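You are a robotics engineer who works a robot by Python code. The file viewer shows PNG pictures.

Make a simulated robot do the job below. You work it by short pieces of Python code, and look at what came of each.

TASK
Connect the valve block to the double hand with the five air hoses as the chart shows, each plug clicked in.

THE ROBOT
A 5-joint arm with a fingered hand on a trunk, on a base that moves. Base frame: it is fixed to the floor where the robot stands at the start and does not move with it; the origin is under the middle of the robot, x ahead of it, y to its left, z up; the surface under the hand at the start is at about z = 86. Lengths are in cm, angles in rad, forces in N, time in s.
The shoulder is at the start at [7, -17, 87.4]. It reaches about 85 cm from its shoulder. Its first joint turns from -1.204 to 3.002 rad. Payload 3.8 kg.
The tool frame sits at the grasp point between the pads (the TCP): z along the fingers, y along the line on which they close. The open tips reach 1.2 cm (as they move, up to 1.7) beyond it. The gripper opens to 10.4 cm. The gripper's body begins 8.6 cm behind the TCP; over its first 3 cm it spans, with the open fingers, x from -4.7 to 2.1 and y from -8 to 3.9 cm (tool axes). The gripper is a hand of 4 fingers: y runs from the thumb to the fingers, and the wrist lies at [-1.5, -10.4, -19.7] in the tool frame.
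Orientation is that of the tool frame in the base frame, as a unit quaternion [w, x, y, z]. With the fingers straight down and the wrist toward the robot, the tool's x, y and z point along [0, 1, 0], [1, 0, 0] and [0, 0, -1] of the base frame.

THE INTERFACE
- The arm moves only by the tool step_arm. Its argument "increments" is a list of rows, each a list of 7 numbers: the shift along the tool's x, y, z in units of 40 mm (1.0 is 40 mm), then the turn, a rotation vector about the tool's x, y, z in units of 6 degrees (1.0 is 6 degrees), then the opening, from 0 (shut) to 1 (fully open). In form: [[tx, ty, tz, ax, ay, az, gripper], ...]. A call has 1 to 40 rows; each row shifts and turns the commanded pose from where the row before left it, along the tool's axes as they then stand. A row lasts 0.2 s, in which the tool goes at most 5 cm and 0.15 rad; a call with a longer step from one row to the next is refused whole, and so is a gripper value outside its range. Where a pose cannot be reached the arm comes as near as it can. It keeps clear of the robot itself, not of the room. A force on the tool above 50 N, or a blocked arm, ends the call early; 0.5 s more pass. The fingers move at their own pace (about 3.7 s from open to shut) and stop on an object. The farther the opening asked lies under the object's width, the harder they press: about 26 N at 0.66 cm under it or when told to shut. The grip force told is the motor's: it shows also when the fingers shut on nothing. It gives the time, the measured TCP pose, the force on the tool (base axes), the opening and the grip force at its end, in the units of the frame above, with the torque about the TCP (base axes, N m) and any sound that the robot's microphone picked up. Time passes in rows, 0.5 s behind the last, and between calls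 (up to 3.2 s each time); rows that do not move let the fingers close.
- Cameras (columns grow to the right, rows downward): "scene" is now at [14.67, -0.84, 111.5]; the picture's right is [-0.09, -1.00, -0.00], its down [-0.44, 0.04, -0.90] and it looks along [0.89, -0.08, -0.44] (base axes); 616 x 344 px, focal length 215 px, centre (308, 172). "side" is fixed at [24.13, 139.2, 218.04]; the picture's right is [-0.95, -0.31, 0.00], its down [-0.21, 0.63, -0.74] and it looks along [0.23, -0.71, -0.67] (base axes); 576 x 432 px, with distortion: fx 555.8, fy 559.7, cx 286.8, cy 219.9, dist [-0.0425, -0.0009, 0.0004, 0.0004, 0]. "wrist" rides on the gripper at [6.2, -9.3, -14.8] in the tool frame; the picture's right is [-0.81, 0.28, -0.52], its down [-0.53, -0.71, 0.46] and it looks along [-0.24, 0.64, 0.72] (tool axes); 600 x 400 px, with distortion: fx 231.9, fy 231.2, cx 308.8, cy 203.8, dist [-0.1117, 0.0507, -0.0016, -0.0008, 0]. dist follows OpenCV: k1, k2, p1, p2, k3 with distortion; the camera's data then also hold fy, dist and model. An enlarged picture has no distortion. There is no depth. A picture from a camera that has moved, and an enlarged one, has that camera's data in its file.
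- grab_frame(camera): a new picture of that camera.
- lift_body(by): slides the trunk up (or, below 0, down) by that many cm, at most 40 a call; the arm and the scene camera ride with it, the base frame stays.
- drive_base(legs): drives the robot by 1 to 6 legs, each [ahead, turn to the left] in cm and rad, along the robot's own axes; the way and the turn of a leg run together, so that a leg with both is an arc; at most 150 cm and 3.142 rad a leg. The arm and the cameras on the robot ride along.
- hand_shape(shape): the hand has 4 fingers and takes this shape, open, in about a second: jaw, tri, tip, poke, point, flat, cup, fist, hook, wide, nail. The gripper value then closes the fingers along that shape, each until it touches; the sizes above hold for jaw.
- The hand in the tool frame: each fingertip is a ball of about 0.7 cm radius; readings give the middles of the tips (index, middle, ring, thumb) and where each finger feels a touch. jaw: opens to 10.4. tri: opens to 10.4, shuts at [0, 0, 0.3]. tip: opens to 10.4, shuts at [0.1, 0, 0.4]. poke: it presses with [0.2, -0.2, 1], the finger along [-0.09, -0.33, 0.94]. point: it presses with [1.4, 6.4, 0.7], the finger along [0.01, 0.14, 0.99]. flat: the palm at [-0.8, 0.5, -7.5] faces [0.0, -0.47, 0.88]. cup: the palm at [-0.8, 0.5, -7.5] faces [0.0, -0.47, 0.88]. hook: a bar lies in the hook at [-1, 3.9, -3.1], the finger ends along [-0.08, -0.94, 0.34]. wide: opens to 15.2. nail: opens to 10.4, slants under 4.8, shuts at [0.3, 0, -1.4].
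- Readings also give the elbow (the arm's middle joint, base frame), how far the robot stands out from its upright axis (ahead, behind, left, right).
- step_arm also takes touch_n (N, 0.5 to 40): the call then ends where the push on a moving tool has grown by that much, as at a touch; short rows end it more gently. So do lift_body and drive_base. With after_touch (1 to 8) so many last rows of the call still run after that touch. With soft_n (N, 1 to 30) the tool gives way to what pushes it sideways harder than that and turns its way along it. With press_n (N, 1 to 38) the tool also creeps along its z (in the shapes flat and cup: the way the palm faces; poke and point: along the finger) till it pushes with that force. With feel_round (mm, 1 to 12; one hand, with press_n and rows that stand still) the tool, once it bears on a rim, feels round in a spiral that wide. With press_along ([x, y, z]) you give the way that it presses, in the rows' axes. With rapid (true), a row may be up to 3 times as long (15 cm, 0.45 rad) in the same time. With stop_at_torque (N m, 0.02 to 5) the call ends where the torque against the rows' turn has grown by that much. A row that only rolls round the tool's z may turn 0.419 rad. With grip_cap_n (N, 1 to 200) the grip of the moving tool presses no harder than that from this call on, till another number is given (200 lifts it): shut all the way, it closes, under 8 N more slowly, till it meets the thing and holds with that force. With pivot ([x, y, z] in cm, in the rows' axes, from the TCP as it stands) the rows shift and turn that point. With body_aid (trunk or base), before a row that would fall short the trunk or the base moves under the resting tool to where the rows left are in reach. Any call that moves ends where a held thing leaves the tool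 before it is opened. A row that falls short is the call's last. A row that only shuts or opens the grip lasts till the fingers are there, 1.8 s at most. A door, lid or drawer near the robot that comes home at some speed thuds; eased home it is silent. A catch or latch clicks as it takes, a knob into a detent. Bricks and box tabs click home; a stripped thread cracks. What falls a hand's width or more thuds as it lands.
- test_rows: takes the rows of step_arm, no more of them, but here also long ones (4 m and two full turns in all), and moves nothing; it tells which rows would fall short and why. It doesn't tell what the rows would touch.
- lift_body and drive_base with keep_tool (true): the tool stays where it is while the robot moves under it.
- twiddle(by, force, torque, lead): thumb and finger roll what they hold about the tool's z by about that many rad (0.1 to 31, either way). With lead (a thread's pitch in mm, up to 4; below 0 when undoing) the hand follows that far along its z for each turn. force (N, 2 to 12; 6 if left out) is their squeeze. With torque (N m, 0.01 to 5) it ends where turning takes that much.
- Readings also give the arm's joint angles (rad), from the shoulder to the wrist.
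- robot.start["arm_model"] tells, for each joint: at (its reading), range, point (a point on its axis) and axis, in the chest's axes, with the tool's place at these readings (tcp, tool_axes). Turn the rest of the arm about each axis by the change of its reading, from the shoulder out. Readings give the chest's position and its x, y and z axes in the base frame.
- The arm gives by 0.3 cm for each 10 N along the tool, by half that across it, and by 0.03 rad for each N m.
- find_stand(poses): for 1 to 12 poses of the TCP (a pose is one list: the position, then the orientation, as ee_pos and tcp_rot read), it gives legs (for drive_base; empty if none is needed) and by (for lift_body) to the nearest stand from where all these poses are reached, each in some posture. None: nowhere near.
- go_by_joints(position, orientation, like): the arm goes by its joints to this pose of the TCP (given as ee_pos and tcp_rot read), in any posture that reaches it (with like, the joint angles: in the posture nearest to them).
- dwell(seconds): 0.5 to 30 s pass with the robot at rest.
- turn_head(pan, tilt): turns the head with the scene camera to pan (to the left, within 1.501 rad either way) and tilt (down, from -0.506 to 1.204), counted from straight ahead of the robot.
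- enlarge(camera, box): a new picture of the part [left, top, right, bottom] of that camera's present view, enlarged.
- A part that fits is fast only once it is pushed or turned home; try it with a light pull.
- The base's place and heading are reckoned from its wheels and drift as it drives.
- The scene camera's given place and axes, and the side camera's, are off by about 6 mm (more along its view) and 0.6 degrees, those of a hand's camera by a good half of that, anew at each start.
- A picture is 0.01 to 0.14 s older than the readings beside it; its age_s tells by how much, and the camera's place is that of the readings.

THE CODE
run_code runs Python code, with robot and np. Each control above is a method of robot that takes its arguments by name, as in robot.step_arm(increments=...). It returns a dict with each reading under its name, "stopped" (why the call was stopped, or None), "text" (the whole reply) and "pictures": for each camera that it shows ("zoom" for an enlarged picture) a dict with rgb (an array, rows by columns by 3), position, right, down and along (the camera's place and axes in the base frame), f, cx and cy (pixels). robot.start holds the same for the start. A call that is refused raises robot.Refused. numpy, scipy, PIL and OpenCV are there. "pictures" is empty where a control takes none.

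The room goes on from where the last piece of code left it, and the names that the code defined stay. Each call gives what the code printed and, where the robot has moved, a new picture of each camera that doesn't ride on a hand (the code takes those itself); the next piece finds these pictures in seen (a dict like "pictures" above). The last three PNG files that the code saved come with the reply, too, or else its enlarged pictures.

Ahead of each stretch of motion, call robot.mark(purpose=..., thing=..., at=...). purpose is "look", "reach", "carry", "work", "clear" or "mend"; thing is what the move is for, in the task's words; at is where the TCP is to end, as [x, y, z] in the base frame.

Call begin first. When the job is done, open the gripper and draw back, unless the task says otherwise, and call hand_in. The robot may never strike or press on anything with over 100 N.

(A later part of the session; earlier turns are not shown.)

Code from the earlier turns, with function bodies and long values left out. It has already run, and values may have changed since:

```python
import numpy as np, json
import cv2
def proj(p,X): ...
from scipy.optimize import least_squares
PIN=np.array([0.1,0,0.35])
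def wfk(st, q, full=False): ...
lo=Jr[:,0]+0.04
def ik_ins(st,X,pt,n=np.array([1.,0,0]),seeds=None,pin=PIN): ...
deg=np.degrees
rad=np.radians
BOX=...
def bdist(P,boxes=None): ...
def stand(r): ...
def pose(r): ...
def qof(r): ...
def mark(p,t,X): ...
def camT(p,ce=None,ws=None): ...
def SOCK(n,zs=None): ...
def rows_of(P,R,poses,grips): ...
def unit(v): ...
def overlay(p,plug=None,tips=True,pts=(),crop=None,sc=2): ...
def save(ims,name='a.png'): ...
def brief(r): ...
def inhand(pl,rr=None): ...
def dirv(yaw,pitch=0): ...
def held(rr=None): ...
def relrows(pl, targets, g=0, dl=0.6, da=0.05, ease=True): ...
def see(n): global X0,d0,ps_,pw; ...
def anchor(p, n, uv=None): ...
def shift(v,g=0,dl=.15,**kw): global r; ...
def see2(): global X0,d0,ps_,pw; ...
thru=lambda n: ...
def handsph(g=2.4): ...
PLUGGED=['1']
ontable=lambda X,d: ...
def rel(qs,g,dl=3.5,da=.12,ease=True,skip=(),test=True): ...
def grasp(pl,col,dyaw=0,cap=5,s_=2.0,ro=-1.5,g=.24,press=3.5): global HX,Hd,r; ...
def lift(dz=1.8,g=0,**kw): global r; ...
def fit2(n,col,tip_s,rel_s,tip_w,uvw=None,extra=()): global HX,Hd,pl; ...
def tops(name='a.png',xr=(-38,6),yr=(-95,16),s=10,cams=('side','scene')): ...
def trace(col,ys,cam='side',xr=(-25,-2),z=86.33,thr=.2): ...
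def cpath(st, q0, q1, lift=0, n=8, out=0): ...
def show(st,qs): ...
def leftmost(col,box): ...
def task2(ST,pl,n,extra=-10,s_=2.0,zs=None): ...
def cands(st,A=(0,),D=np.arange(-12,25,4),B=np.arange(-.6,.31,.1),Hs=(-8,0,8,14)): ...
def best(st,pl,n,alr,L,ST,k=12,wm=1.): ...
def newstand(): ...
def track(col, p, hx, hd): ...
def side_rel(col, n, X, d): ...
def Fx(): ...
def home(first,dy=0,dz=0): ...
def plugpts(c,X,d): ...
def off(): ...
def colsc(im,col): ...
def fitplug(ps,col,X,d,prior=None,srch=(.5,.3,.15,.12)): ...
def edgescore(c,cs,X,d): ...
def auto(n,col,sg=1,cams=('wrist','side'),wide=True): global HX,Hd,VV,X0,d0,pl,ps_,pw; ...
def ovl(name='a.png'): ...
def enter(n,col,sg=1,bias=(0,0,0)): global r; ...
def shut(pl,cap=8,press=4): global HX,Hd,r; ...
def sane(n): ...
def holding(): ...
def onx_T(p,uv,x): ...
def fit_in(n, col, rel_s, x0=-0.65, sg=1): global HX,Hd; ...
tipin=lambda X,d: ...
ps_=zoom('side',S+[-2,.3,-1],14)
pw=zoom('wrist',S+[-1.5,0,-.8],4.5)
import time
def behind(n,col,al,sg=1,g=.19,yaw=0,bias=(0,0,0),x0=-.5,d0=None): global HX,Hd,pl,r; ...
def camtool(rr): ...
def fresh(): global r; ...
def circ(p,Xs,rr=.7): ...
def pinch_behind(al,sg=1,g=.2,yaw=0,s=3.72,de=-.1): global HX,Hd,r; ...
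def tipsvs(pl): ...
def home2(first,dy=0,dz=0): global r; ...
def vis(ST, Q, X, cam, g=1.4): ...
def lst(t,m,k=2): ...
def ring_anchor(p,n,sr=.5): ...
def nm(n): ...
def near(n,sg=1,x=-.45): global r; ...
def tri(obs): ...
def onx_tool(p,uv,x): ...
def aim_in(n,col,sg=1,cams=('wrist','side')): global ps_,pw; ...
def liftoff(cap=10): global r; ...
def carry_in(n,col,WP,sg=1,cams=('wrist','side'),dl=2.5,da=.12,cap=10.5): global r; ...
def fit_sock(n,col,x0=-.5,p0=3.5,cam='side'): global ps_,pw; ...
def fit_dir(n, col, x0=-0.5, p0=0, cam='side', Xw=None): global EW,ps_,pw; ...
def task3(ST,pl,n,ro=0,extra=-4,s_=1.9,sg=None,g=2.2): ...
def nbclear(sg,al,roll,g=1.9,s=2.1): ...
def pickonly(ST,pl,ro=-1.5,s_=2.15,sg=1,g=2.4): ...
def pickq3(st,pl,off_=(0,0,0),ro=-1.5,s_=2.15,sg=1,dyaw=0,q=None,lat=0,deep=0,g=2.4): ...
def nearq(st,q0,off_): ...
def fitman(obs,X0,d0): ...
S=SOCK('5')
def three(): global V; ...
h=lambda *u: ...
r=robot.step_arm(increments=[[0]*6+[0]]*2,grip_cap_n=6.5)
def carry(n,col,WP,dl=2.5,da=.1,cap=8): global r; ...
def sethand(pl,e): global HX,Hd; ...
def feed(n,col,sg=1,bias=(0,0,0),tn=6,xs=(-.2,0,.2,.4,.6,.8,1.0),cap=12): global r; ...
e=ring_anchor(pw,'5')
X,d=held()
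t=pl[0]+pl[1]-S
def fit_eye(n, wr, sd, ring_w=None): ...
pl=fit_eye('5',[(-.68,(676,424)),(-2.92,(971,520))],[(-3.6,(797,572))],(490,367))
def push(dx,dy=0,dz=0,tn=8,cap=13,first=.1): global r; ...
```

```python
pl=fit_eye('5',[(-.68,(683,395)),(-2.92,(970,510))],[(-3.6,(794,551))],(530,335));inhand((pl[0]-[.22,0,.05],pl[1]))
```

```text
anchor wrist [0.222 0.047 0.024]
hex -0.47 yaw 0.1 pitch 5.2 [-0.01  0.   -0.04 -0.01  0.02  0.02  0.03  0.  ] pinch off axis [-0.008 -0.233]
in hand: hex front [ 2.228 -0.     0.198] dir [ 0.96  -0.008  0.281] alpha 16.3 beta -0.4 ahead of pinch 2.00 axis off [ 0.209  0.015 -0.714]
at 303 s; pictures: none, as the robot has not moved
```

```python
X,d=held();rows,_=relrows((X,d),[(X+[-.35,-.17,.42],d)],g=.185,dl=.3,ease=False)
r=robot.step_arm(increments=[[0]*6+[.185]]+rows);fresh();brief(r)
P,R=pose(r);a=rad(16);Hd=np.array([np.cos(a),0,np.sin(a)]);HX=PIN+2.0*Hd;see('5')
```

```text
to [ 0.387  0.426  1.093 -1.341  2.155] 2 rows [1.94, 2.31, 5.59]
settled by [-0.105  0.196 -0.139]
stop  | pinch [ -2.891 -17.809  91.062] q [ 0.385  0.423  1.099 -1.34   2.153] h 143.39 F [-0.7 -0.4 -0.2] gap 2.2 grip 0.1 {}
[ -0.9   -17.82   91.253] [ 0.995 -0.005  0.095] (array([253.959, 179.281]), array([ 0.004, -0.014]), np.float64(1.098207713998902), 41) None
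at 306 s; pictures: scene, side, a.png, b.png
```

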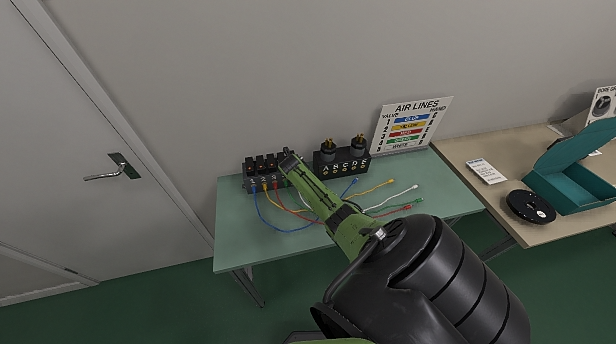

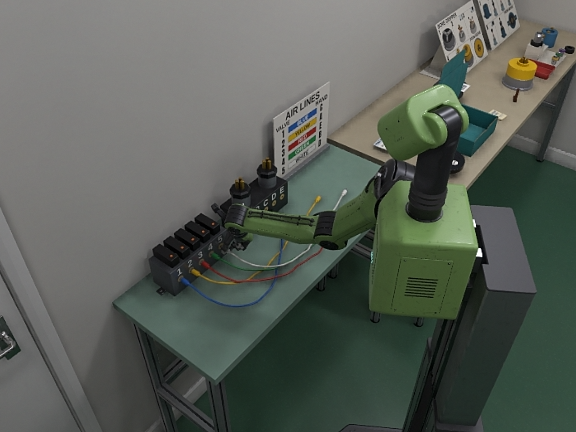

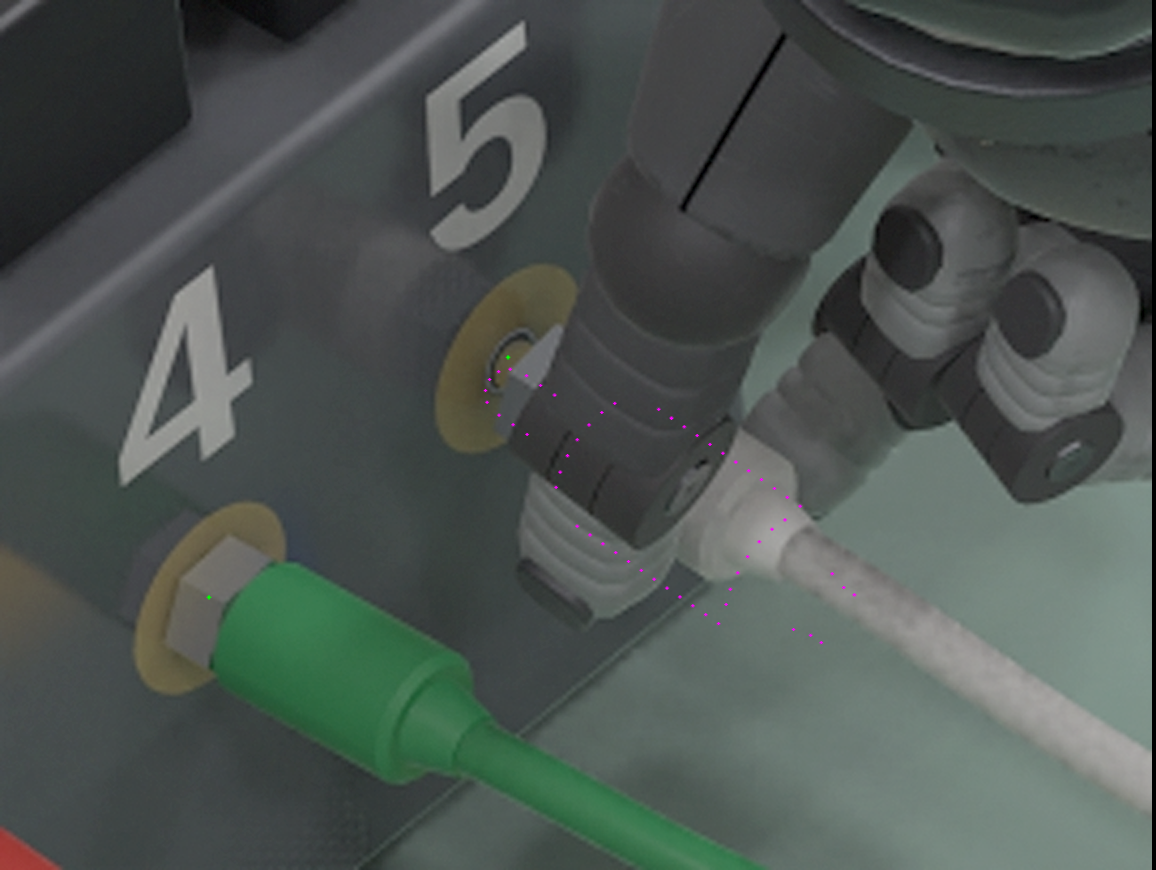

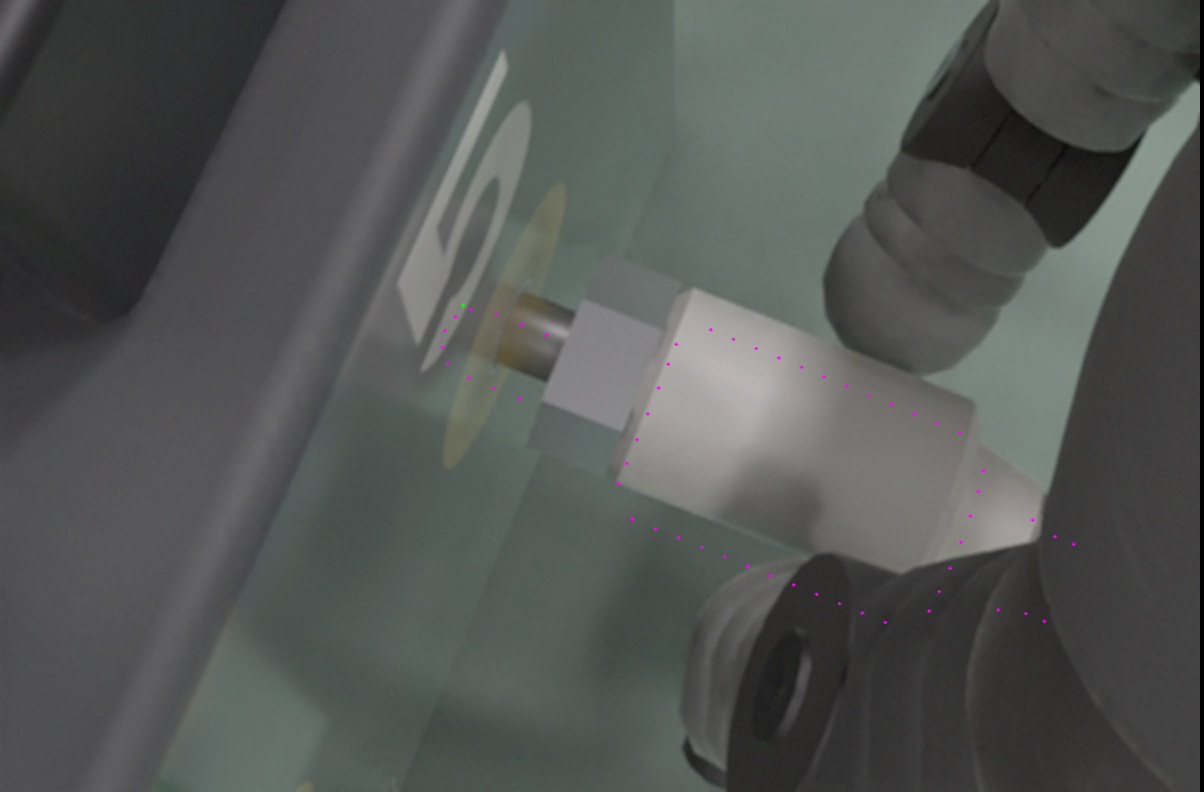

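```python
r=robot.step_arm(increments=[[0]*6+[0]]*2,grip_cap_n=7.5);fresh();brief(r)
assert holding()
push(.4,0,.25,tn=12,cap=14);see('5')
```

```text
settled by [-0.111  0.201 -0.136]
stop  | pinch [ -2.92  -17.856  91.115] q [ 0.386  0.425  1.101 -1.343  2.153] h 143.39 F [-0.3 -0.7 -0.5] gap 1.23 grip 7.3 {'mean force': [-0.53, 0.11, 0.11], 'touch': [[0.05, 0.67, 0.42], None, None, [0.02, -0.76, 0.35]]}
to [ 0.4    0.426  1.086 -1.342  2.147] 5 rows [1.79, 2.16, 5.8]
settled by [0.123 0.079 0.045]
stop  | pinch [ -2.596 -17.998  91.424] q [ 0.405  0.428  1.076 -1.345  2.141] h 143.34 F [-7.2 -0.6 -1.2] gap 1.17 grip 13.9 {'touch': [[0.09, 0.73, 0.45], None, None, [-0.15, -0.68, 0.23]]}
[[0.06, 1.16, 0.33], [-0.84, -0.21, -5.82], [-2.51, -0.54, -6.56], [-0.09, -1.25, 0.19]]
[ -0.603 -18.01   91.6  ] [ 0.996 -0.006  0.088] (array([254.064, 194.716]), array([ 0.001, -0.017]), np.float64(1.1030255759655245), 44) None
at 309 s; pictures: scene, side, a.png, b.png
```

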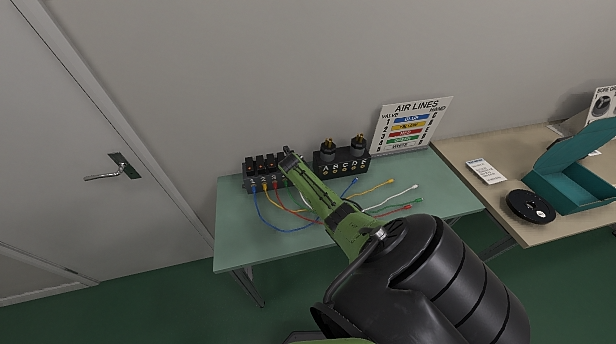

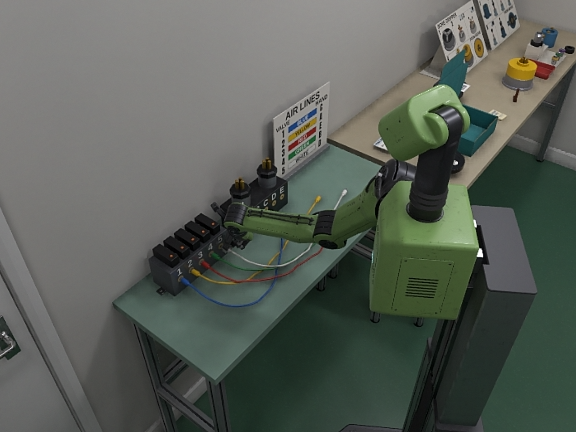

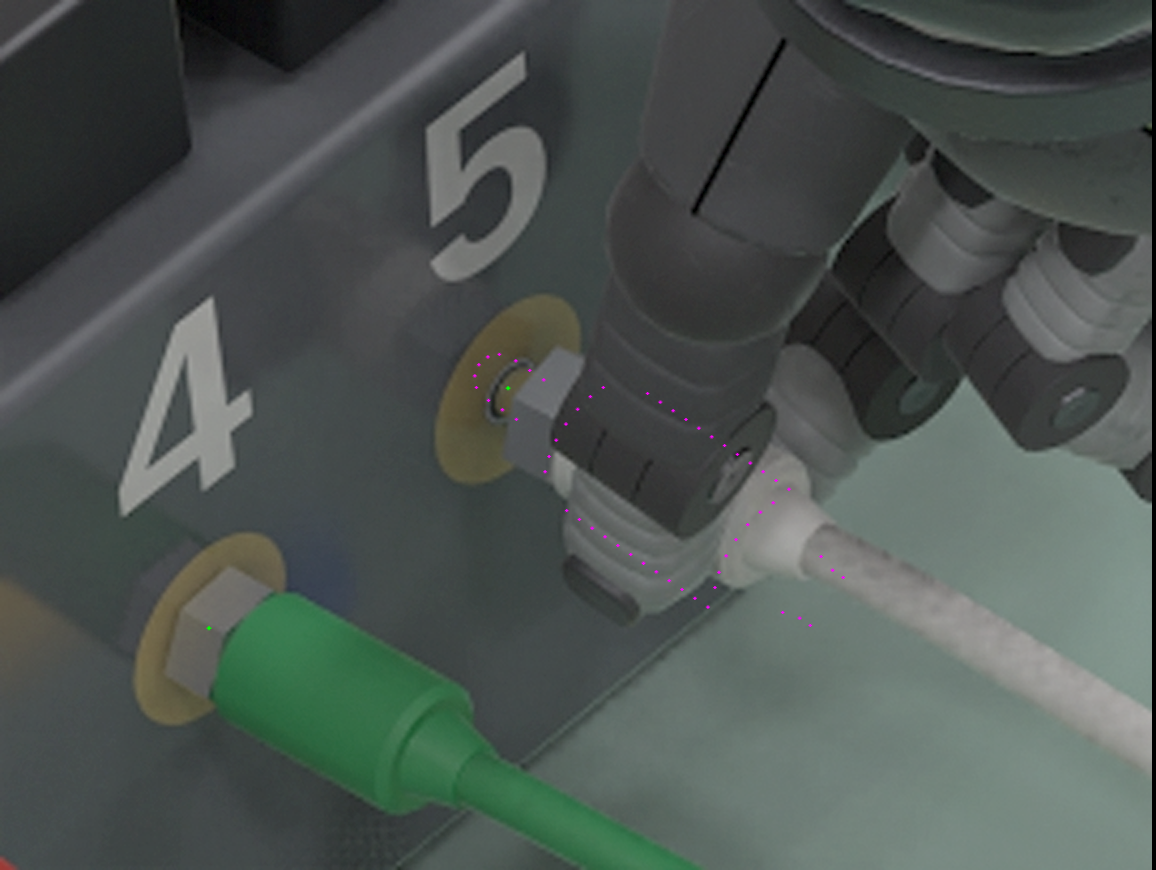

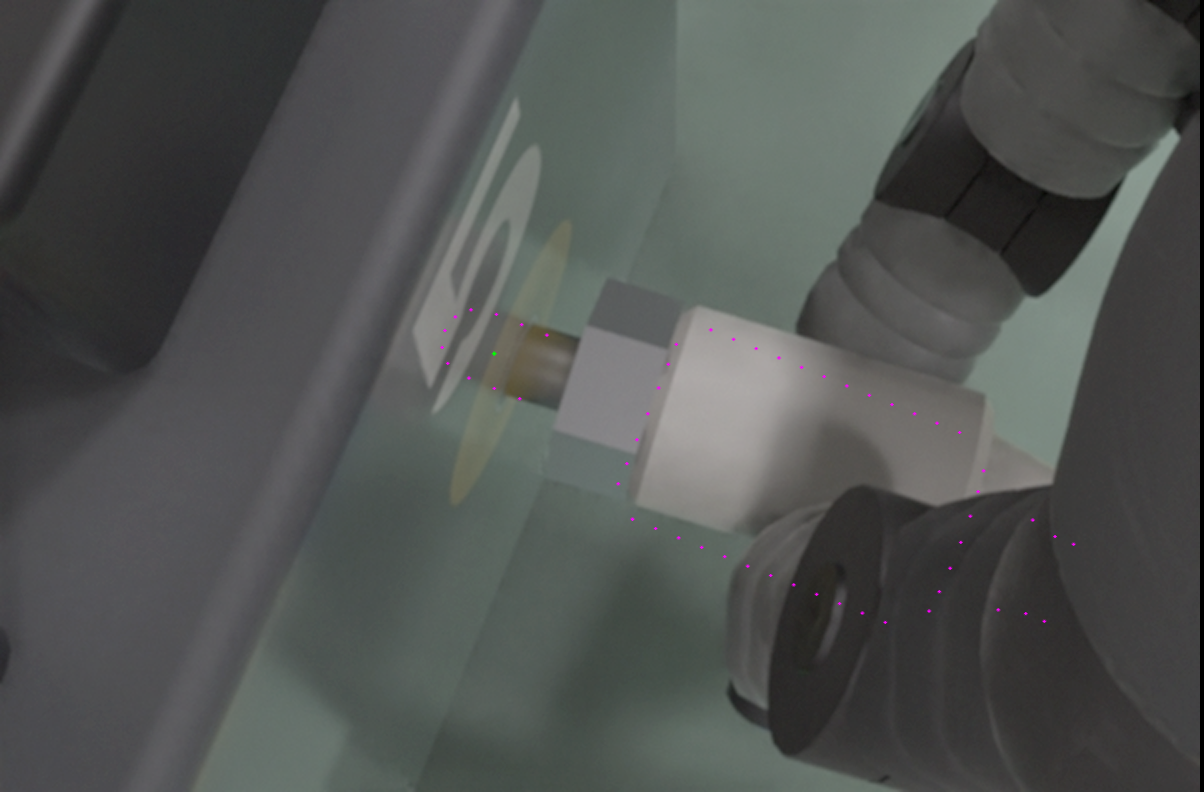

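```python
pl=fit_eye('5',[(-.68,(667,405)),(-2.92,(956,494))],[(-3.6,(816,548))],(511,363));e=pl[0]-2.1*pl[1]-S
def click(e,first=1.15,cap=17):
    push(first,-e[1],-e[2],tn=18,cap=cap,first=.08)
    if not r.get('heard') and not r['stopped'] and -19<Fx()<-10 and holding():push(.4,tn=10,cap=cap+1)
    if r.get('heard'):shift([Fx()*.06-.4,0,0],dl=.35,hold=1);fresh();return True
if np.linalg.norm(e[1:])<.35:print(click(e*.85))
see2()
```

```text
anchor wrist [ 0.138 -0.017  0.021]
hex -0.50 yaw 4.7 pitch 1.5 [-0.03  0.   -0.03  0.03  0.    0.01  0.04 -0.01] pinch off axis [-0.228 -0.067]
to [ 0.451  0.426  1.004 -1.312  2.125] 11 rows [0.71, 1.06, 4.68]
settled by [ 0.012  0.058 -0.125]
stop  | pinch [ -2.058 -17.752  91.356] q [ 0.439  0.423  1.019 -1.324  2.132] h 143.35 F [-15.9  -2.1   1.2] gap 1.06 grip 17.5 {'touch': [[0.07, 0.85, 0.39], None, None, [-0.17, -0.67, 0.29]], 'heard': 'snap'}
[[0.06, 1.16, 0.33], [-0.84, -0.21, -5.82], [-2.51, -0.54, -6.56], [-0.23, -1.25, 0.23]]
to [ 0.387  0.422  1.103 -1.363  2.151] 4 rows [1.9, 2.24, 5.59]
stop  | pinch [ -2.395 -17.758  91.472] q [ 0.396  0.428  1.098 -1.346  2.15 ] h 143.28 F [ 2.  -0.6 -0.4] gap 1.07 grip 16.9 {'touch': [[0.11, 0.88, 0.44], None, None, [0.12, -0.7, 0.27]]}
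settled by [ 0.069  0.074 -0.038]
True
[ -0.335 -17.696  91.63 ] [ 0.995 -0.006  0.097]
at 312 s; pictures: scene, side, a.png
```

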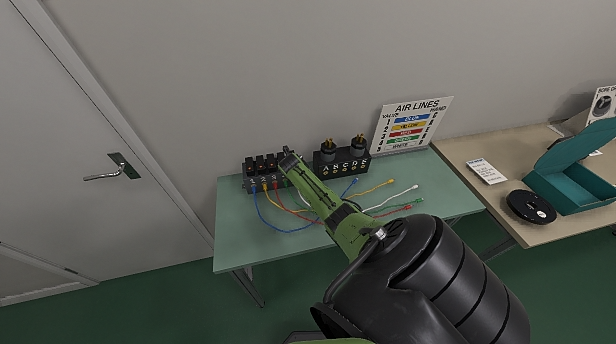

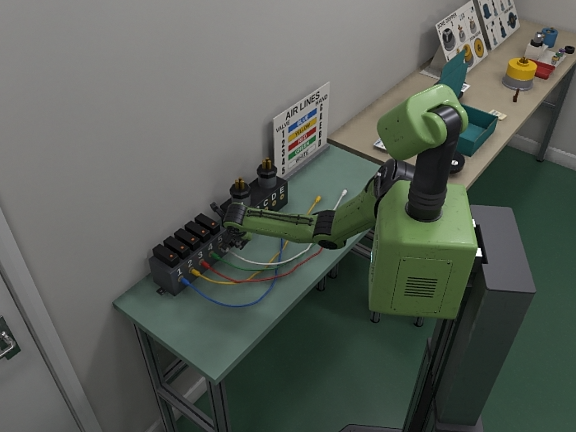

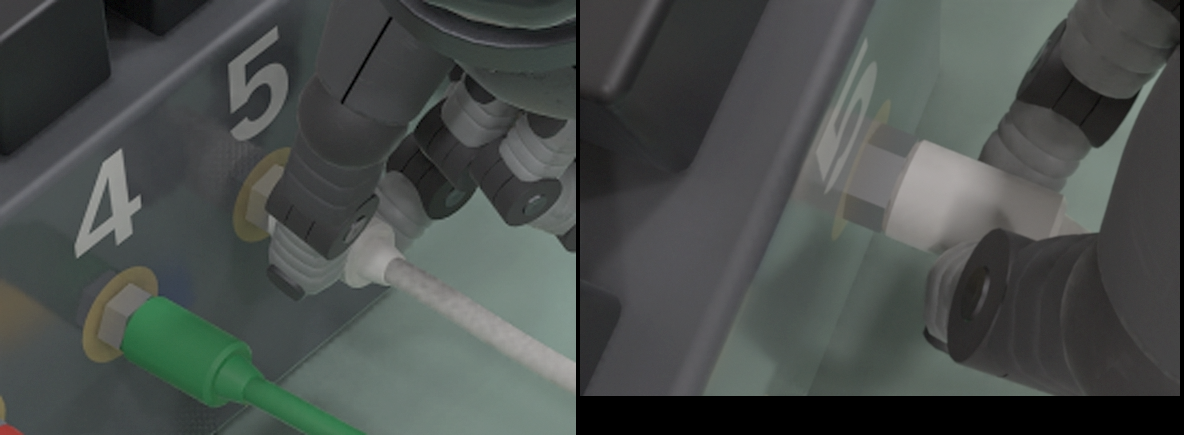

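```python
PLUGGED.append('5');tops(xr=(-34,6),yr=(-80,6),s=13)
```

```text
at 312 s; pictures: a.png
```

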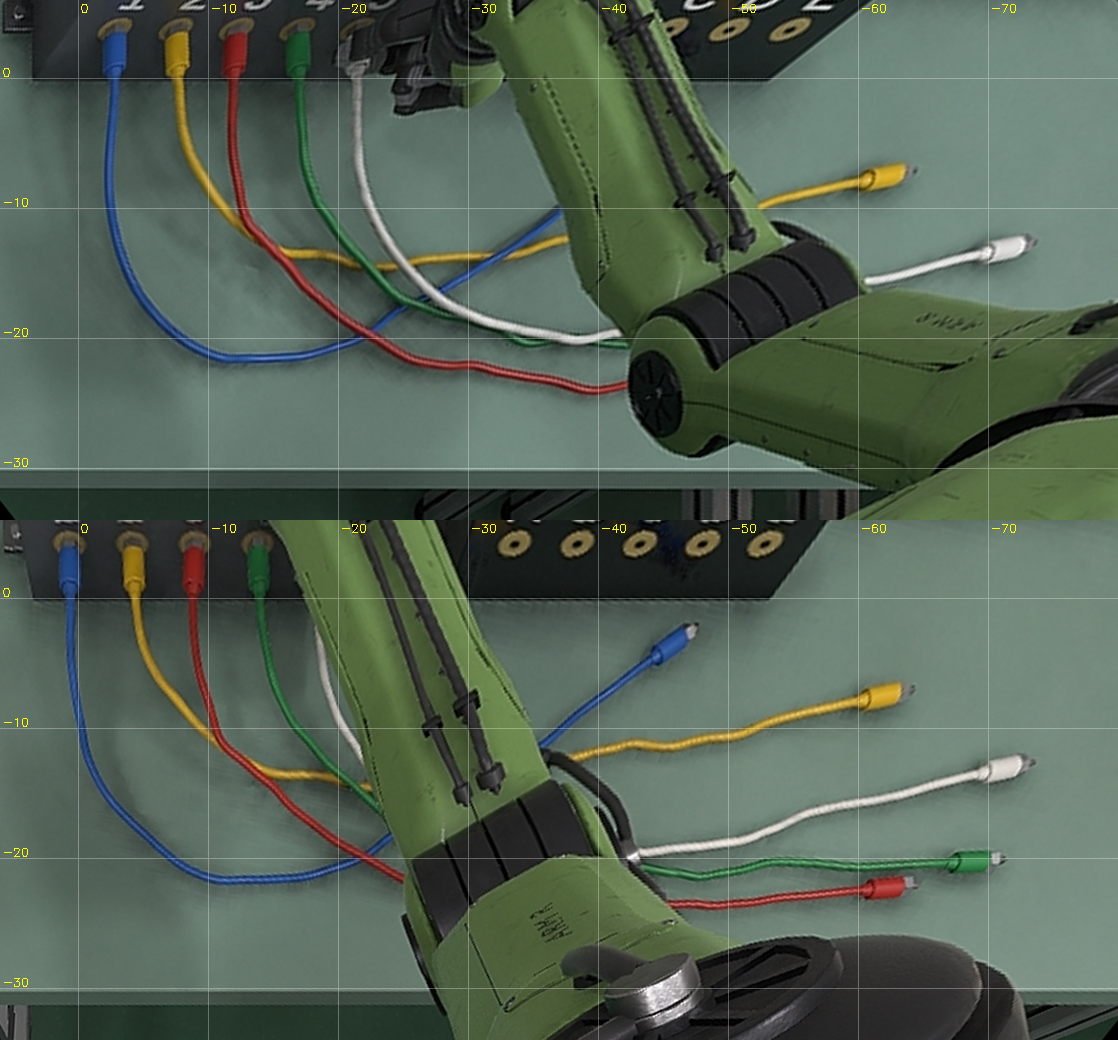

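```python
def handpose(X,yaw,al,ro=-1.5,s=2.15,sg=1):
    a=rad(al);dt=np.array([sg*np.cos(a),0,np.sin(a)]);yt=np.array([0,1.,0]);T=np.c_[dt,yt,np.cross(dt,yt)];pd=dirv(yaw)
    yw=unit(np.cross(pd,[0,0,1.]))*sg*np.cos(rad(ro))+[0,0,np.sin(rad(ro))];R=np.c_[pd,yw,np.cross(pd,yw)]@T.T
    return np.r_[X,86.78]-s*pd-R@PIN,R
H=handsph(2.5);far=H[:,2]<-2.2
for yaw in(-30,-45,-60,-75):
    print('yaw',yaw,' y:',list(range(-36,-73,-4)))
    for x in(-8,-10,-12,-14,-16):
        o=[]
        for y in range(-36,-73,-4):
            p,R=handpose((x,y),yaw,17);o.append((bdist((p+H[:,:3]@R.T)[None],BOX[1:]).min(-1)[0]-H[:,3])[far].min())
        print('  ',x,np.round(o,1))
```

```text
yaw -30  y: [-36, -40, -44, -48, -52, -56, -60, -64, -68, -72]
   -8 [3.9 3.  3.  3.1 3.  3.  3.  4.2 7.1 9.8]
   -10 [ 5.6  5.   5.   5.1  5.   5.   5.   5.9  8.4 11.6]
   -12 [ 7.5  6.9  6.9  7.   7.   6.9  6.9  7.7  9.8 12.6]
   -14 [ 9.4  8.9  8.9  9.   9.   8.9  8.9  9.6 11.4 13.7]
   -16 [11.3 10.9 10.9 11.  11.  10.9 10.9 11.5 13.1 15. ]
yaw -45  y: [-36, -40, -44, -48, -52, -56, -60, -64, -68, -72]
   -8 [1.4 0.9 0.9 1.9 0.9 0.9 1.1 3.8 4.8 6.6]
   -10 [3.2 2.8 2.8 3.5 2.8 2.8 3.  5.  6.7 8.3]
   -12 [ 5.1  4.8  4.8  5.3  4.8  4.8  4.9  6.5  8.7 10. ]
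   -14 [ 7.   6.8  6.8  7.2  6.8  6.8  6.9  8.2 10.6 11.8]
   -16 [ 9.   8.8  8.8  9.1  8.8  8.8  8.9 10.  12.1 13.6]
yaw -60  y: [-36, -40, -44, -48, -52, -56, -60, -64, -68, -72]
   -8 [-0.8 -0.8 -0.7 -0.1 -0.8 -0.8  1.   1.   1.9  4.5]
   -10 [1.2 1.2 1.2 1.5 1.2 1.2 2.3 2.9 3.6 5.8]
   -12 [3.2 3.2 3.2 3.4 3.2 3.2 3.9 4.9 5.4 7.3]
   -14 [5.1 5.1 5.2 5.3 5.1 5.1 5.7 6.9 7.3 8.9]
   -16 [ 7.1  7.1  7.2  7.3  7.1  7.1  7.6  8.8  9.2 10.7]
yaw -75  y: [-36, -40, -44, -48, -52, -56, -60, -64, -68, -72]
   -8 [-1.6 -1.6 -1.9 -1.9 -1.6 -1.9 -1.9 -1.8  0.8  4.4]
   -10 [ 0.   0.  -0.2 -0.2  0.  -0.2 -0.2 -0.1  1.8  5.1]
   -12 [2.  2.  1.7 1.7 2.  1.7 1.7 1.7 3.2 6.1]
   -14 [4.  3.9 3.6 3.6 3.9 3.6 3.6 3.7 4.9 7.3]
   -16 [6.  5.8 5.6 5.6 5.8 5.6 5.6 5.6 6.6 8.8]
at 312 s; pictures: none, as the robot has not moved
```

```python
from scipy.optimize import minimize
from scipy.interpolate import CubicSpline
def resamp(P,n=46):
    P=np.array(P,float);t=np.r_[0,np.cumsum(np.linalg.norm(np.diff(P,axis=0),axis=1))];D=CubicSpline(t,P)(np.linspace(0,t[-1],400));t=np.r_[0,np.cumsum(np.linalg.norm(np.diff(D,axis=0),axis=1))]
    s=np.linspace(0,t[-1],n);return np.c_[np.interp(s,t,D[:,0]),np.interp(s,t,D[:,1])],t[-1]/(n-1)
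HO={'blue':[(0,0),(-8,-.3),(-14.5,-2),(-19.5,-7),(-21.6,-13),(-20.3,-21),(-17,-26),(-13.4,-32),(-7.5,-40.3),(-2.9,-46.8)],
'yellow':[(0,-4.5),(-6,-5),(-11,-10),(-13.5,-16),(-14.4,-23),(-13.4,-33),(-11.4,-42),(-10.3,-51),(-7.3,-63.4)],
'white':[(0,-18),(-8,-18.6),(-14,-22),(-18,-28),(-20.2,-38),(-18.7,-50),(-15.7,-60),(-12.8,-72.7)],
'green':[(0,-13.5),(-8,-14.3),(-14,-19.5),(-17.5,-25.5),(-20.3,-34),(-21.2,-47),(-20.5,-60),(-20,-70.7)],
'red':[(0,-9),(-10,-10),(-15,-15.5),(-20,-22),(-22.5,-31),(-23.8,-42),(-23,-55),(-22,-64)]}
def simsweep(P0,path,EI=200,rad_=1.3,extra=1.):
    P,l=resamp(P0);n=len(P);th=np.unwrap(np.arctan2(*np.diff(P,axis=0).T[::-1]));s=np.arange(n)*l;f=np.where(s<12,0,1.)*l;f[(s>12)&(s<32)]*=1+extra;f[-3:]=5
    K=np.full(n-2,EI/l);K[:2]*=50;K[-2:]*=50;th0=th[0]
    def pos(t):return P[0]+np.r_[[[0,0]],np.cumsum(l*np.c_[np.cos(t),np.sin(t)],0)]
    Pp=pos(th);path=np.array(path,float);t=np.r_[0,np.cumsum(np.linalg.norm(np.diff(path,axis=0),axis=1))]
    for u in np.arange(0,t[-1],.3):
        c=np.array([np.interp(u,t,path[:,0]),np.interp(u,t,path[:,1])])
        if np.linalg.norm(Pp-c,axis=1).min()>rad_:continue
        def E(t_):
            X=pos(t_);d=np.diff(t_);D=X-Pp;m=np.sqrt((D**2).sum(1)+1e-4);v=X-c;dd=np.linalg.norm(v,axis=1);pen=np.maximum(rad_-dd,0)
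            e=.5*(K*d*d).sum()+(f*m).sum()+500*(pen**2).sum()+5e3*(t_[0]-th0)**2
            gX=f[:,None]*D/m[:,None]-1000*pen[:,None]*v/dd[:,None];cg=np.cumsum(gX[::-1],0)[::-1][1:]
            g=l*(-np.sin(t_)*cg[:,0]+np.cos(t_)*cg[:,1]);g[1:]+=K*d;g[:-1]-=K*d;g[0]+=1e4*(t_[0]-th0);return e,g
        th=minimize(E,th,jac=True,method='L-BFGS-B',options=dict(maxiter=400,maxcor=30)).x;Pp=pos(th)
    return Pp,deg(np.angle(np.exp(1j*th[-1])))
COL={'blue':(60,90,255),'yellow':(240,200,0),'white':(255,255,255),'green':(0,190,60),'red':(230,30,30)}
def drawh(HH,path=None,s=6):
    im=np.full((40*s,86*s,3),90,np.uint8);T=lambda P:np.round(np.c_[(6-np.array(P)[:,1])*s,(6-np.array(P)[:,0])*s]).astype(np.int32)
    for x in(0,-10,-20,-30):cv2.polylines(im,[T([(x,6),(x,-80)])],0,(130,130,130))
    for y in range(0,-80,-10):cv2.polylines(im,[T([(6,y),(-34,y)])],0,(130,130,130))
    for c,P in HH.items():cv2.polylines(im,[T(P)],0,COL[c],2,cv2.LINE_AA)
    if path is not None:cv2.polylines(im,[T(path)],0,(255,0,255),1)
    return im
ims=[];t0=time.time()
for path in([(-6,-36),(-14,-40),(-25,-41)],[(-6,-36),(-14,-38),(-26,-35)],[(-6,-37),(-13,-42),(-20,-42),(-26,-36)]):
    out={c:simsweep(HO[c],path) for c in('blue','yellow','white')};print(path,{c:(v[0][-1].round(1),round(v[1])) for c,v in out.items()});ims.append(drawh({c:v[0] for c,v in out.items()},path))
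save(ims);print(time.time()-t0)
```

```text
[(-6, -36), (-14, -40), (-25, -41)] {'blue': (array([-16.5, -45.1]), -9), 'yellow': (array([-12.3, -54.3]), -39), 'white': (array([-13.4, -69.2]), -72)}
[(-6, -36), (-14, -38), (-26, -35)] {'blue': (array([-12.6, -42.1]), -18), 'yellow': (array([-12. , -53.5]), -49), 'white': (array([-13.9, -67.3]), -72)}
[(-6, -37), (-13, -42), (-20, -42), (-26, -36)] {'blue': (array([-15.3, -45.6]), -29), 'yellow': (array([-13. , -53.9]), -47), 'white': (array([-14. , -67.3]), -70)}
2.789809226989746
at 312 s; pictures: a.png
```

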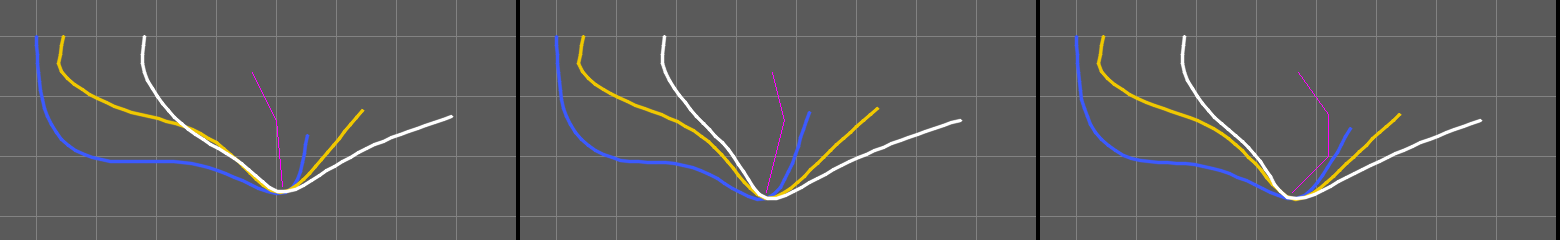

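```python
PP={'blue':((-11.5,-42.5),-22,'C'),'yellow':((-11.5,-54.5),-52,'A'),'green':((-20,-69.5),-87,'B'),'white':((-13.8,-68),-73,'D'),'red':((-22,-63),-82,'E')}
G=np.array(np.meshgrid(np.arange(-78,-49,4.),np.arange(-26,27,4.),np.arange(-.3,1.1,.1),np.array([116,122,129,136,143.]),indexing='ij')).reshape(4,-1).T;print(len(G))
lo[2]=.62;TT={}
for col,(X,yaw,n) in PP.items():
    t=TT[col]=task3(G,(np.r_[X,86.78],dirv(yaw)),n,-1.5,s_=2.15,sg=1);m=t['g']&(t['al']>10)&(t['al']<24);print(col,m.sum())
    for i in np.nonzero(m)[0][np.argsort((.5*np.abs(t['roll']-14)+np.abs(t['al']-17))[m])[:9]]:print('  ',G[i].round(2),'al %.0f roll %.0f'%(t['al'][i],t['roll'][i]),t['Q'][i].round(2),t['Q2'][i].round(2),[round(float(c[i]),1) for c in t['c1']+t['c2']])
lo[2]=.3
```

```text
7840
blue 134
   [-78.   -2.    0.4 129. ] al 17 roll 9 [ 0.37  0.74  1.15 -1.69  2.12] [ 0.81  0.72  0.65 -1.28  1.6 ] [0.0, 2.5, 7.7, 1.4, 1.6, 3.0]
   [-74.  -14.    0.6 143. ] al 16 roll 4 [ 0.13  0.61  1.08 -1.56  2.47] [ 0.37  0.68  0.85 -1.26  2.01] [0.0, 2.5, 7.5, 1.4, 1.6, 2.5]
   [-74.    2.    0.3 129. ] al 15 roll 8 [ 0.36  0.72  1.21 -1.7   2.04] [ 0.77  0.69  0.76 -1.35  1.53] [0.0, 2.5, 7.1, 1.4, 1.5, 2.3]
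   [-74.  -22.    0.7 143. ] al 16 roll 4 [ 0.11  0.57  1.15 -1.67  2.57] [ 0.31  0.66  0.96 -1.39  2.13] [0.0, 2.5, 7.5, 1.4, 1.6, 2.4]
   [-70.    2.    0.3 136. ] al 16 roll 4 [ 0.19  0.68  1.22 -1.56  2.17] [ 0.5   0.68  0.93 -1.28  1.69] [0.0, 2.5, 7.5, 1.4, 1.6, 2.4]
   [-70.  -14.    0.5 136. ] al 17 roll 3 [ 0.04  0.62  1.51 -1.85  2.43] [ 0.27  0.68  1.32 -1.6   1.98] [0.0, 2.5, 7.6, 1.4, 1.6, 2.5]
   [-78.  -26.    0.8 143. ] al 18 roll 5 [ 0.2   0.59  0.98 -1.61  2.62] [ 0.41  0.69  0.75 -1.28  2.17] [0.0, 2.5, 8.1, 1.4, 1.7, 3.1]
   [-66.    6.    0.3 143. ] al 17 roll 2 [ 0.1   0.67  1.03 -1.3   2.23] [ 0.39  0.68  0.79 -1.03  1.75] [0.0, 2.5, 7.8, 1.4, 1.6, 2.6]
   [-74.   -2.    0.4 136. ] al 18 roll 5 [ 0.21  0.69  1.16 -1.56  2.25] [ 0.53  0.7   0.83 -1.24  1.76] [0.0, 2.5, 8.1, 1.4, 1.7, 3.0]
yellow 61
   [-58.   -2.    0.2 143. ] al 17 roll 15 [ 0.21  0.61  0.94 -1.54  2.53] [ 0.14  0.44  1.5  -1.46  1.88] [0.0, 2.5, 3.6, 1.4, 1.6, 4.6]
   [-62.   -2.    0.2 136. ] al 19 roll 14 [ 0.29  0.66  1.07 -1.72  2.48] [ 0.27  0.47  1.55 -1.61  1.83] [0.0, 2.5, 3.8, 1.4, 1.7, 4.9]
   [-66.  -10.    0.3 136. ] al 17 roll 17 [ 0.31  0.62  1.09 -1.83  2.56] [ 0.36  0.42  1.46 -1.66  1.89] [0.0, 2.5, 3.6, 1.4, 1.6, 4.6]
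   [-62.  -10.    0.3 143. ] al 17 roll 18 [ 0.22  0.57  0.99 -1.66  2.62] [ 0.21  0.4   1.43 -1.51  1.95] [0.0, 2.5, 3.5, 1.4, 1.6, 4.5]
   [-50.   2.   0. 136.] al 19 roll 14 [ 0.08  0.65  1.4  -1.77  2.44] [ 0.07  0.41  1.86 -1.66  1.75] [0.0, 2.5, 3.9, 1.4, 1.7, 5.0]
   [-58.    2.    0.1 136. ] al 15 roll 13 [ 0.32  0.66  1.04 -1.7   2.35] [ 0.27  0.45  1.57 -1.66  1.7 ] [0.0, 2.5, 3.1, 1.4, 1.5, 4.2]
   [-50.   -2.    0.1 143. ] al 18 roll 17 [-0.    0.6   1.27 -1.63  2.58] [-0.04  0.4   1.74 -1.49  1.88] [0.0, 2.5, 3.8, 1.4, 1.7, 4.8]
   [-54.    2.    0.1 143. ] al 14 roll 14 [ 0.25  0.61  0.91 -1.51  2.4 ] [ 0.13  0.43  1.53 -1.49  1.76] [0.0, 2.5, 2.9, 1.4, 1.5, 4.0]
   [-70.   -6.    0.3 129. ] al 14 roll 14 [ 0.53  0.72  0.92 -1.86  2.36] [ 0.57  0.5   1.33 -1.77  1.73] [0.0, 2.5, 2.9, 1.4, 1.5, 4.0]
green 8
   [-50.   -2.   -0.1 136. ] al 20 roll 18 [ 0.46  0.67  0.75 -1.71  2.65] [ 0.16  0.31  1.8  -1.64  1.63] [0.0, 2.5, 8.2, 1.4, 1.7, 4.3]
   [-50.  -10.   -0.1 143. ] al 17 roll 28 [ 0.37  0.53  0.79 -1.7   2.75] [ 0.14  0.14  1.63 -1.53  1.62] [0.0, 2.5, 8.5, 1.4, 1.6, 3.8]
   [-50.  -14.   -0.1 143. ] al 17 roll 32 [ 0.28  0.49  0.99 -1.81  2.82] [ 0.13  0.08  1.66 -1.54  1.64] [0.0, 2.5, 8.5, 1.4, 1.6, 4.0]
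   [-62.  -22.    0.1 143. ] al 17 roll 34 [ 0.47  0.46  0.7  -1.78  2.96] [ 0.37  0.1   1.31 -1.45  1.82] [0.0, 2.5, 8.4, 1.4, 1.6, 4.2]
   [-50.   -6.   -0.1 136. ] al 23 roll 23 [ 0.32  0.63  1.02 -1.85  2.77] [ 0.12  0.24  1.86 -1.63  1.69] [0.0, 2.4, 7.7, 1.4, 1.9, 5.3]
   [-54. -14.   0. 143.] al 21 roll 30 [ 0.32  0.52  0.86 -1.76  2.9 ] [ 0.15  0.15  1.61 -1.47  1.77] [0.0, 2.5, 8.0, 1.4, 1.8, 4.8]
   [-58. -18.   0. 143.] al 14 roll 33 [ 0.47  0.46  0.72 -1.77  2.84] [ 0.34  0.08  1.38 -1.52  1.69] [0.0, 2.5, 8.7, 1.4, 1.5, 3.5]
   [-58.  -14.    0.1 143. ] al 23 roll 27 [ 0.4   0.56  0.67 -1.67  2.95] [ 0.17  0.24  1.54 -1.41  1.89] [0.0, 2.4, 7.7, 1.4, 1.9, 5.4]
white 18
   [-58.  -10.    0.1 136. ] al 17 roll 12 [ 0.48  0.65  0.78 -1.75  2.6 ] [ 0.25  0.47  1.58 -1.61  1.73] [0.0, 2.5, 4.9, 1.4, 1.6, 4.0]
   [-54.  -14.    0.1 143. ] al 19 roll 17 [ 0.3   0.56  0.86 -1.68  2.75] [ 0.08  0.4   1.59 -1.45  1.83] [0.0, 2.5, 4.8, 1.4, 1.7, 4.8]
   [-50. -10.   0. 143.] al 15 roll 15 [ 0.35  0.56  0.81 -1.64  2.61] [ 0.09  0.39  1.61 -1.49  1.69] [0.0, 2.5, 5.1, 1.4, 1.5, 4.1]
   [-54.  -18.    0.1 143. ] al 17 roll 20 [ 0.26  0.51  0.99 -1.78  2.78] [ 0.1   0.33  1.62 -1.51  1.82] [0.0, 2.5, 4.9, 1.4, 1.6, 4.6]
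   [-54. -10.   0. 136.] al 13 roll 15 [ 0.44  0.6   0.92 -1.84  2.53] [ 0.26  0.39  1.64 -1.69  1.61] [0.0, 2.5, 5.3, 1.4, 1.4, 3.8]
   [-58.  -14.    0.2 143. ] al 21 roll 14 [ 0.38  0.6   0.67 -1.58  2.79] [ 0.09  0.48  1.51 -1.39  1.95] [0.0, 2.5, 4.6, 1.4, 1.8, 5.4]
   [-62.  -14.    0.2 136. ] al 21 roll 12 [ 0.45  0.65  0.8  -1.78  2.72] [ 0.24  0.5   1.55 -1.57  1.86] [0.0, 2.5, 4.6, 1.4, 1.8, 5.0]
   [-50. -14.   0. 143.] al 14 roll 19 [ 0.27  0.52  0.98 -1.75  2.66] [ 0.09  0.32  1.64 -1.54  1.69] [0.0, 2.5, 5.2, 1.4, 1.5, 4.0]
   [-58.  -18.    0.2 143. ] al 21 roll 18 [ 0.31  0.55  0.85 -1.7   2.85] [ 0.1   0.41  1.55 -1.43  1.95] [0.0, 2.5, 4.6, 1.4, 1.8, 5.4]
red 17
   [-58. -10.   0. 143.] al 16 roll 15 [ 0.33  0.49  0.91 -1.79  2.81] [ 0.36  0.39  1.21 -1.31  1.61] [0.0, 2.5, 8.5, 1.4, 1.6, 3.4]
   [-58.  -6.   0. 143.] al 16 roll 12 [ 0.42  0.54  0.71 -1.67  2.74] [ 0.39  0.44  1.12 -1.25  1.57] [0.0, 2.5, 8.6, 1.4, 1.6, 3.4]
   [-50.   -6.   -0.1 143. ] al 19 roll 12 [ 0.17  0.52  1.11 -1.78  2.79] [ 0.17  0.42  1.45 -1.3   1.61] [0.0, 2.5, 8.2, 1.4, 1.7, 4.1]
   [-62.  -14.    0.1 143. ] al 19 roll 16 [ 0.33  0.49  0.9  -1.81  2.92] [ 0.35  0.41  1.19 -1.29  1.73] [0.0, 2.5, 8.2, 1.4, 1.7, 4.1]
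   [-62.  -10.    0.1 143. ] al 20 roll 13 [ 0.39  0.53  0.74 -1.71  2.87] [ 0.36  0.46  1.12 -1.22  1.71] [0.0, 2.5, 8.2, 1.4, 1.7, 4.3]
   [-50.    2.   -0.1 143. ] al 17 roll 6 [ 0.38  0.61  0.67 -1.54  2.63] [ 0.24  0.51  1.26 -1.17  1.55] [0.0, 2.5, 8.4, 1.4, 1.6, 4.4]
   [-54.    2.   -0.1 136. ] al 18 roll 6 [ 0.42  0.64  0.87 -1.77  2.59] [ 0.37  0.52  1.32 -1.34  1.48] [0.0, 2.5, 8.4, 1.4, 1.6, 4.5]
   [-54. -10.   0. 143.] al 22 roll 13 [ 0.15  0.51  1.14 -1.83  2.92] [ 0.15  0.44  1.45 -1.29  1.74] [0.0, 2.4, 7.9, 1.4, 1.8, 4.7]
   [-50.   -2.   -0.1 143. ] al 20 roll 9 [ 0.24  0.57  0.94 -1.68  2.74] [ 0.18  0.47  1.37 -1.21  1.6 ] [0.0, 2.5, 8.2, 1.4, 1.7, 4.5]
at 312 s; pictures: none, as the robot has not moved
```

```python
ims=[]
for path in([(-6,-35),(-14,-36),(-24,-29)],[(-6,-36),(-14,-38),(-20,-36),(-24.5,-30)],[(-6,-36),(-14,-38),(-21,-36),(-24,-32),(-24,-27)]):
  for EI in(100,400):
    out={c:simsweep(HO[c],path,EI) for c in HO};print(path,EI,{c:(v[0][-1].round(1).tolist(),round(v[1])) for c,v in out.items()})
  ims.append(drawh({c:v[0] for c,v in out.items()},path))
save(ims)
for col in('blue','yellow','white','red'):
    t=TT[col];n=PP[col][2];m=t['g']&(t['al']>13)&(t['al']<26)&(np.hypot(G[:,0]+60,G[:,1]+10)<9);I=np.nonzero(m)[0];print(col)
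    for i in I[np.argsort(t['roll'][I])][::max(1,len(I)//7)]:
        print('  ',G[i].round(2),'al %.0f roll %.0f'%(t['al'][i],t['roll'][i]),{cam:[np.round(vis(G[i][None],t['Q2'][i][None],SOCK(n)+[x,0,0],cam),1).ravel().tolist() for x in(.9,-3.5)] for cam in('side','scene')})
```

```text
[(-6, -35), (-14, -36), (-24, -29)] 100 {'blue': ([-6.7, -43.2], -34), 'yellow': ([-10.0, -55.4], -63), 'white': ([-13.9, -67.4], -76), 'green': ([-20.2, -66.6], -87), 'red': ([-22.1, -62.9], -84)}
[(-6, -35), (-14, -36), (-24, -29)] 400 {'blue': ([-6.8, -43.5], -32), 'yellow': ([-10.1, -55.3], -59), 'white': ([-13.9, -67.2], -75), 'green': ([-20.1, -66.4], -85), 'red': ([-22.2, -62.7], -85)}
[(-6, -36), (-14, -38), (-20, -36), (-24.5, -30)] 100 {'blue': ([-8.3, -43.1], -26), 'yellow': ([-10.7, -54.9], -59), 'white': ([-13.9, -67.3], -75), 'green': ([-20.2, -66.5], -86), 'red': ([-22.2, -62.7], -84)}
[(-6, -36), (-14, -38), (-20, -36), (-24.5, -30)] 400 {'blue': ([-8.8, -43.8], -28), 'yellow': ([-11.0, -54.9], -56), 'white': ([-14.0, -66.9], -73), 'green': ([-20.1, -66.3], -84), 'red': ([-22.2, -62.5], -85)}
[(-6, -36), (-14, -38), (-21, -36), (-24, -32), (-24, -27)] 100 {'blue': ([-8.8, -43.0], -23), 'yellow': ([-10.9, -54.7], -57), 'white': ([-14.3, -66.1], -73), 'green': ([-20.2, -65.5], -84), 'red': ([-22.2, -62.3], -84)}
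[(-6, -36), (-14, -38), (-21, -36), (-24, -32), (-24, -27)] 400 {'blue': ([-9.2, -43.7], -24), 'yellow': ([-11.4, -54.5], -53), 'white': ([-14.3, -65.9], -71), 'green': ([-20.2, -65.3], -82), 'red': ([-22.2, -62.0], -84)}
blue
   [-54.   -6.    0.5 143. ] al 23 roll -2 {'side': [[-1.1, 0.4], [-0.2, 1.2]], 'scene': [[-1.3, 1.1], [-2.7, 0.8]]}
   [-54.  -10.    0.4 136. ] al 20 roll -1 {'side': [[-0.5, 0.1], [0.9, 1.2]], 'scene': [[-2.4, 0.7], [-3.1, 0.9]]}
   [-58.   -2.    0.4 143. ] al 22 roll -1 {'side': [[-0.7, 0.3], [0.4, 1.2]], 'scene': [[-2.8, 0.7], [-3.2, 0.9]]}
   [-58.  -10.    0.5 143. ] al 19 roll -0 {'side': [[-0.1, 0.1], [1.2, 1.2]], 'scene': [[-2.4, 0.7], [-3.9, 0.9]]}
   [-66.   -6.    0.5 143. ] al 23 roll 0 {'side': [[-0.3, 0.4], [0.5, 1.2]], 'scene': [[-2.9, 0.4], [-3.9, 0.9]]}
   [-66.  -14.    0.6 143. ] al 21 roll 1 {'side': [[-0.1, 0.3], [0.9, 1.2]], 'scene': [[-2.3, 0.6], [-3.2, 0.8]]}
   [-58.  -14.    0.5 143. ] al 13 roll 1 {'side': [[-0.1, -0.2], [2.2, 1.2]], 'scene': [[-2.9, 0.5], [-3.0, 0.9]]}
   [-66.  -10.    0.4 136. ] al 14 roll 3 {'side': [[0.1, -0.0], [2.1, 1.2]], 'scene': [[-3.3, -0.3], [-3.0, 1.0]]}
yellow
   [-62.   -2.    0.3 143. ] al 22 roll 12 {'side': [[0.9, 0.5], [1.8, 1.2]], 'scene': [[-2.9, 0.1], [-1.8, 1.2]]}
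   [-66.   -6.    0.3 136. ] al 21 roll 14 {'side': [[1.1, 0.5], [1.9, 1.2]], 'scene': [[-1.8, -0.5], [-1.6, 1.2]]}
   [-66.  -10.    0.4 143. ] al 22 roll 16 {'side': [[1.2, 0.6], [2.0, 1.2]], 'scene': [[-2.4, -0.2], [-1.8, 1.2]]}
   [-62.   -6.    0.2 136. ] al 15 roll 17 {'side': [[1.3, 0.4], [2.6, 1.2]], 'scene': [[-0.8, -0.8], [-0.5, 1.2]]}
   [-58.   -6.    0.2 143. ] al 14 roll 18 {'side': [[1.4, 0.4], [2.7, 1.2]], 'scene': [[-0.9, -0.3], [-0.8, 1.2]]}
   [-66.  -14.    0.4 143. ] al 19 roll 18 {'side': [[1.5, 0.6], [2.4, 1.2]], 'scene': [[-1.9, -0.4], [-1.2, 1.2]]}
   [-54.  -10.    0.3 143. ] al 25 roll 21 {'side': [[1.8, 0.8], [2.0, 1.1]], 'scene': [[-1.8, 0.7], [-2.3, 0.8]]}
   [-58.  -14.    0.3 143. ] al 18 roll 22 {'side': [[1.8, 0.6], [2.6, 1.2]], 'scene': [[-1.7, -0.1], [-0.5, 1.2]]}
   [-58.  -18.    0.4 143. ] al 23 roll 24 {'side': [[2.0, 0.7], [2.4, 1.1]], 'scene': [[-2.8, 0.2], [-1.2, 1.2]]}
white
   [-58.   -6.    0.1 129. ] al 25 roll 5 {'side': [[0.8, 0.7], [1.2, 1.0]], 'scene': [[-2.6, 0.1], [-2.3, 1.2]]}
   [-58.  -10.    0.1 136. ] al 17 roll 12 {'side': [[1.2, 0.5], [2.3, 1.2]], 'scene': [[-1.0, -0.3], [-1.3, 1.2]]}
   [-62.  -14.    0.2 136. ] al 21 roll 12 {'side': [[1.3, 0.7], [2.0, 1.2]], 'scene': [[-1.5, -0.3], [-1.5, 1.2]]}
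   [-58.  -14.    0.2 143. ] al 21 roll 14 {'side': [[1.5, 0.7], [2.0, 1.1]], 'scene': [[-2.4, 0.2], [-1.6, 1.2]]}
   [-54. -10.   0. 136.] al 13 roll 15 {'side': [[1.5, 0.5], [2.7, 1.2]], 'scene': [[-0.3, -0.3], [-0.5, 1.2]]}
   [-54.  -14.    0.1 143. ] al 19 roll 17 {'side': [[1.7, 0.7], [2.4, 1.2]], 'scene': [[-1.5, 0.3], [-0.9, 1.2]]}
   [-58.  -18.    0.2 143. ] al 21 roll 18 {'side': [[1.8, 0.8], [2.2, 1.1]], 'scene': [[-2.0, 0.2], [-1.1, 1.2]]}
red
   [-58.  -2.   0. 136.] al 24 roll 6 {'side': [[1.0, 0.7], [1.4, 1.1]], 'scene': [[-1.5, 0.3], [-1.5, 1.1]]}
   [-54.  -6.   0. 143.] al 23 roll 10 {'side': [[1.3, 0.8], [1.7, 1.1]], 'scene': [[-1.2, 0.7], [-1.5, 0.8]]}
   [-58.  -6.   0. 143.] al 16 roll 12 {'side': [[1.4, 0.6], [2.4, 1.2]], 'scene': [[-0.1, -0.0], [-0.7, 1.2]]}
   [-62.  -10.    0.1 143. ] al 20 roll 13 {'side': [[1.5, 0.7], [2.1, 1.2]], 'scene': [[-0.8, -0.0], [-1.1, 1.2]]}
   [-54. -10.   0. 143.] al 22 roll 13 {'side': [[1.6, 0.8], [2.0, 1.1]], 'scene': [[-1.0, 0.5], [-1.0, 1.0]]}
   [-58. -10.   0. 143.] al 16 roll 15 {'side': [[1.6, 0.6], [2.5, 1.2]], 'scene': [[-0.1, -0.0], [-0.5, 1.2]]}
   [-62.  -14.    0.1 143. ] al 19 roll 16 {'side': [[1.7, 0.7], [2.3, 1.1]], 'scene': [[-0.5, -0.1], [-0.7, 1.2]]}
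at 312 s; pictures: a.png
```

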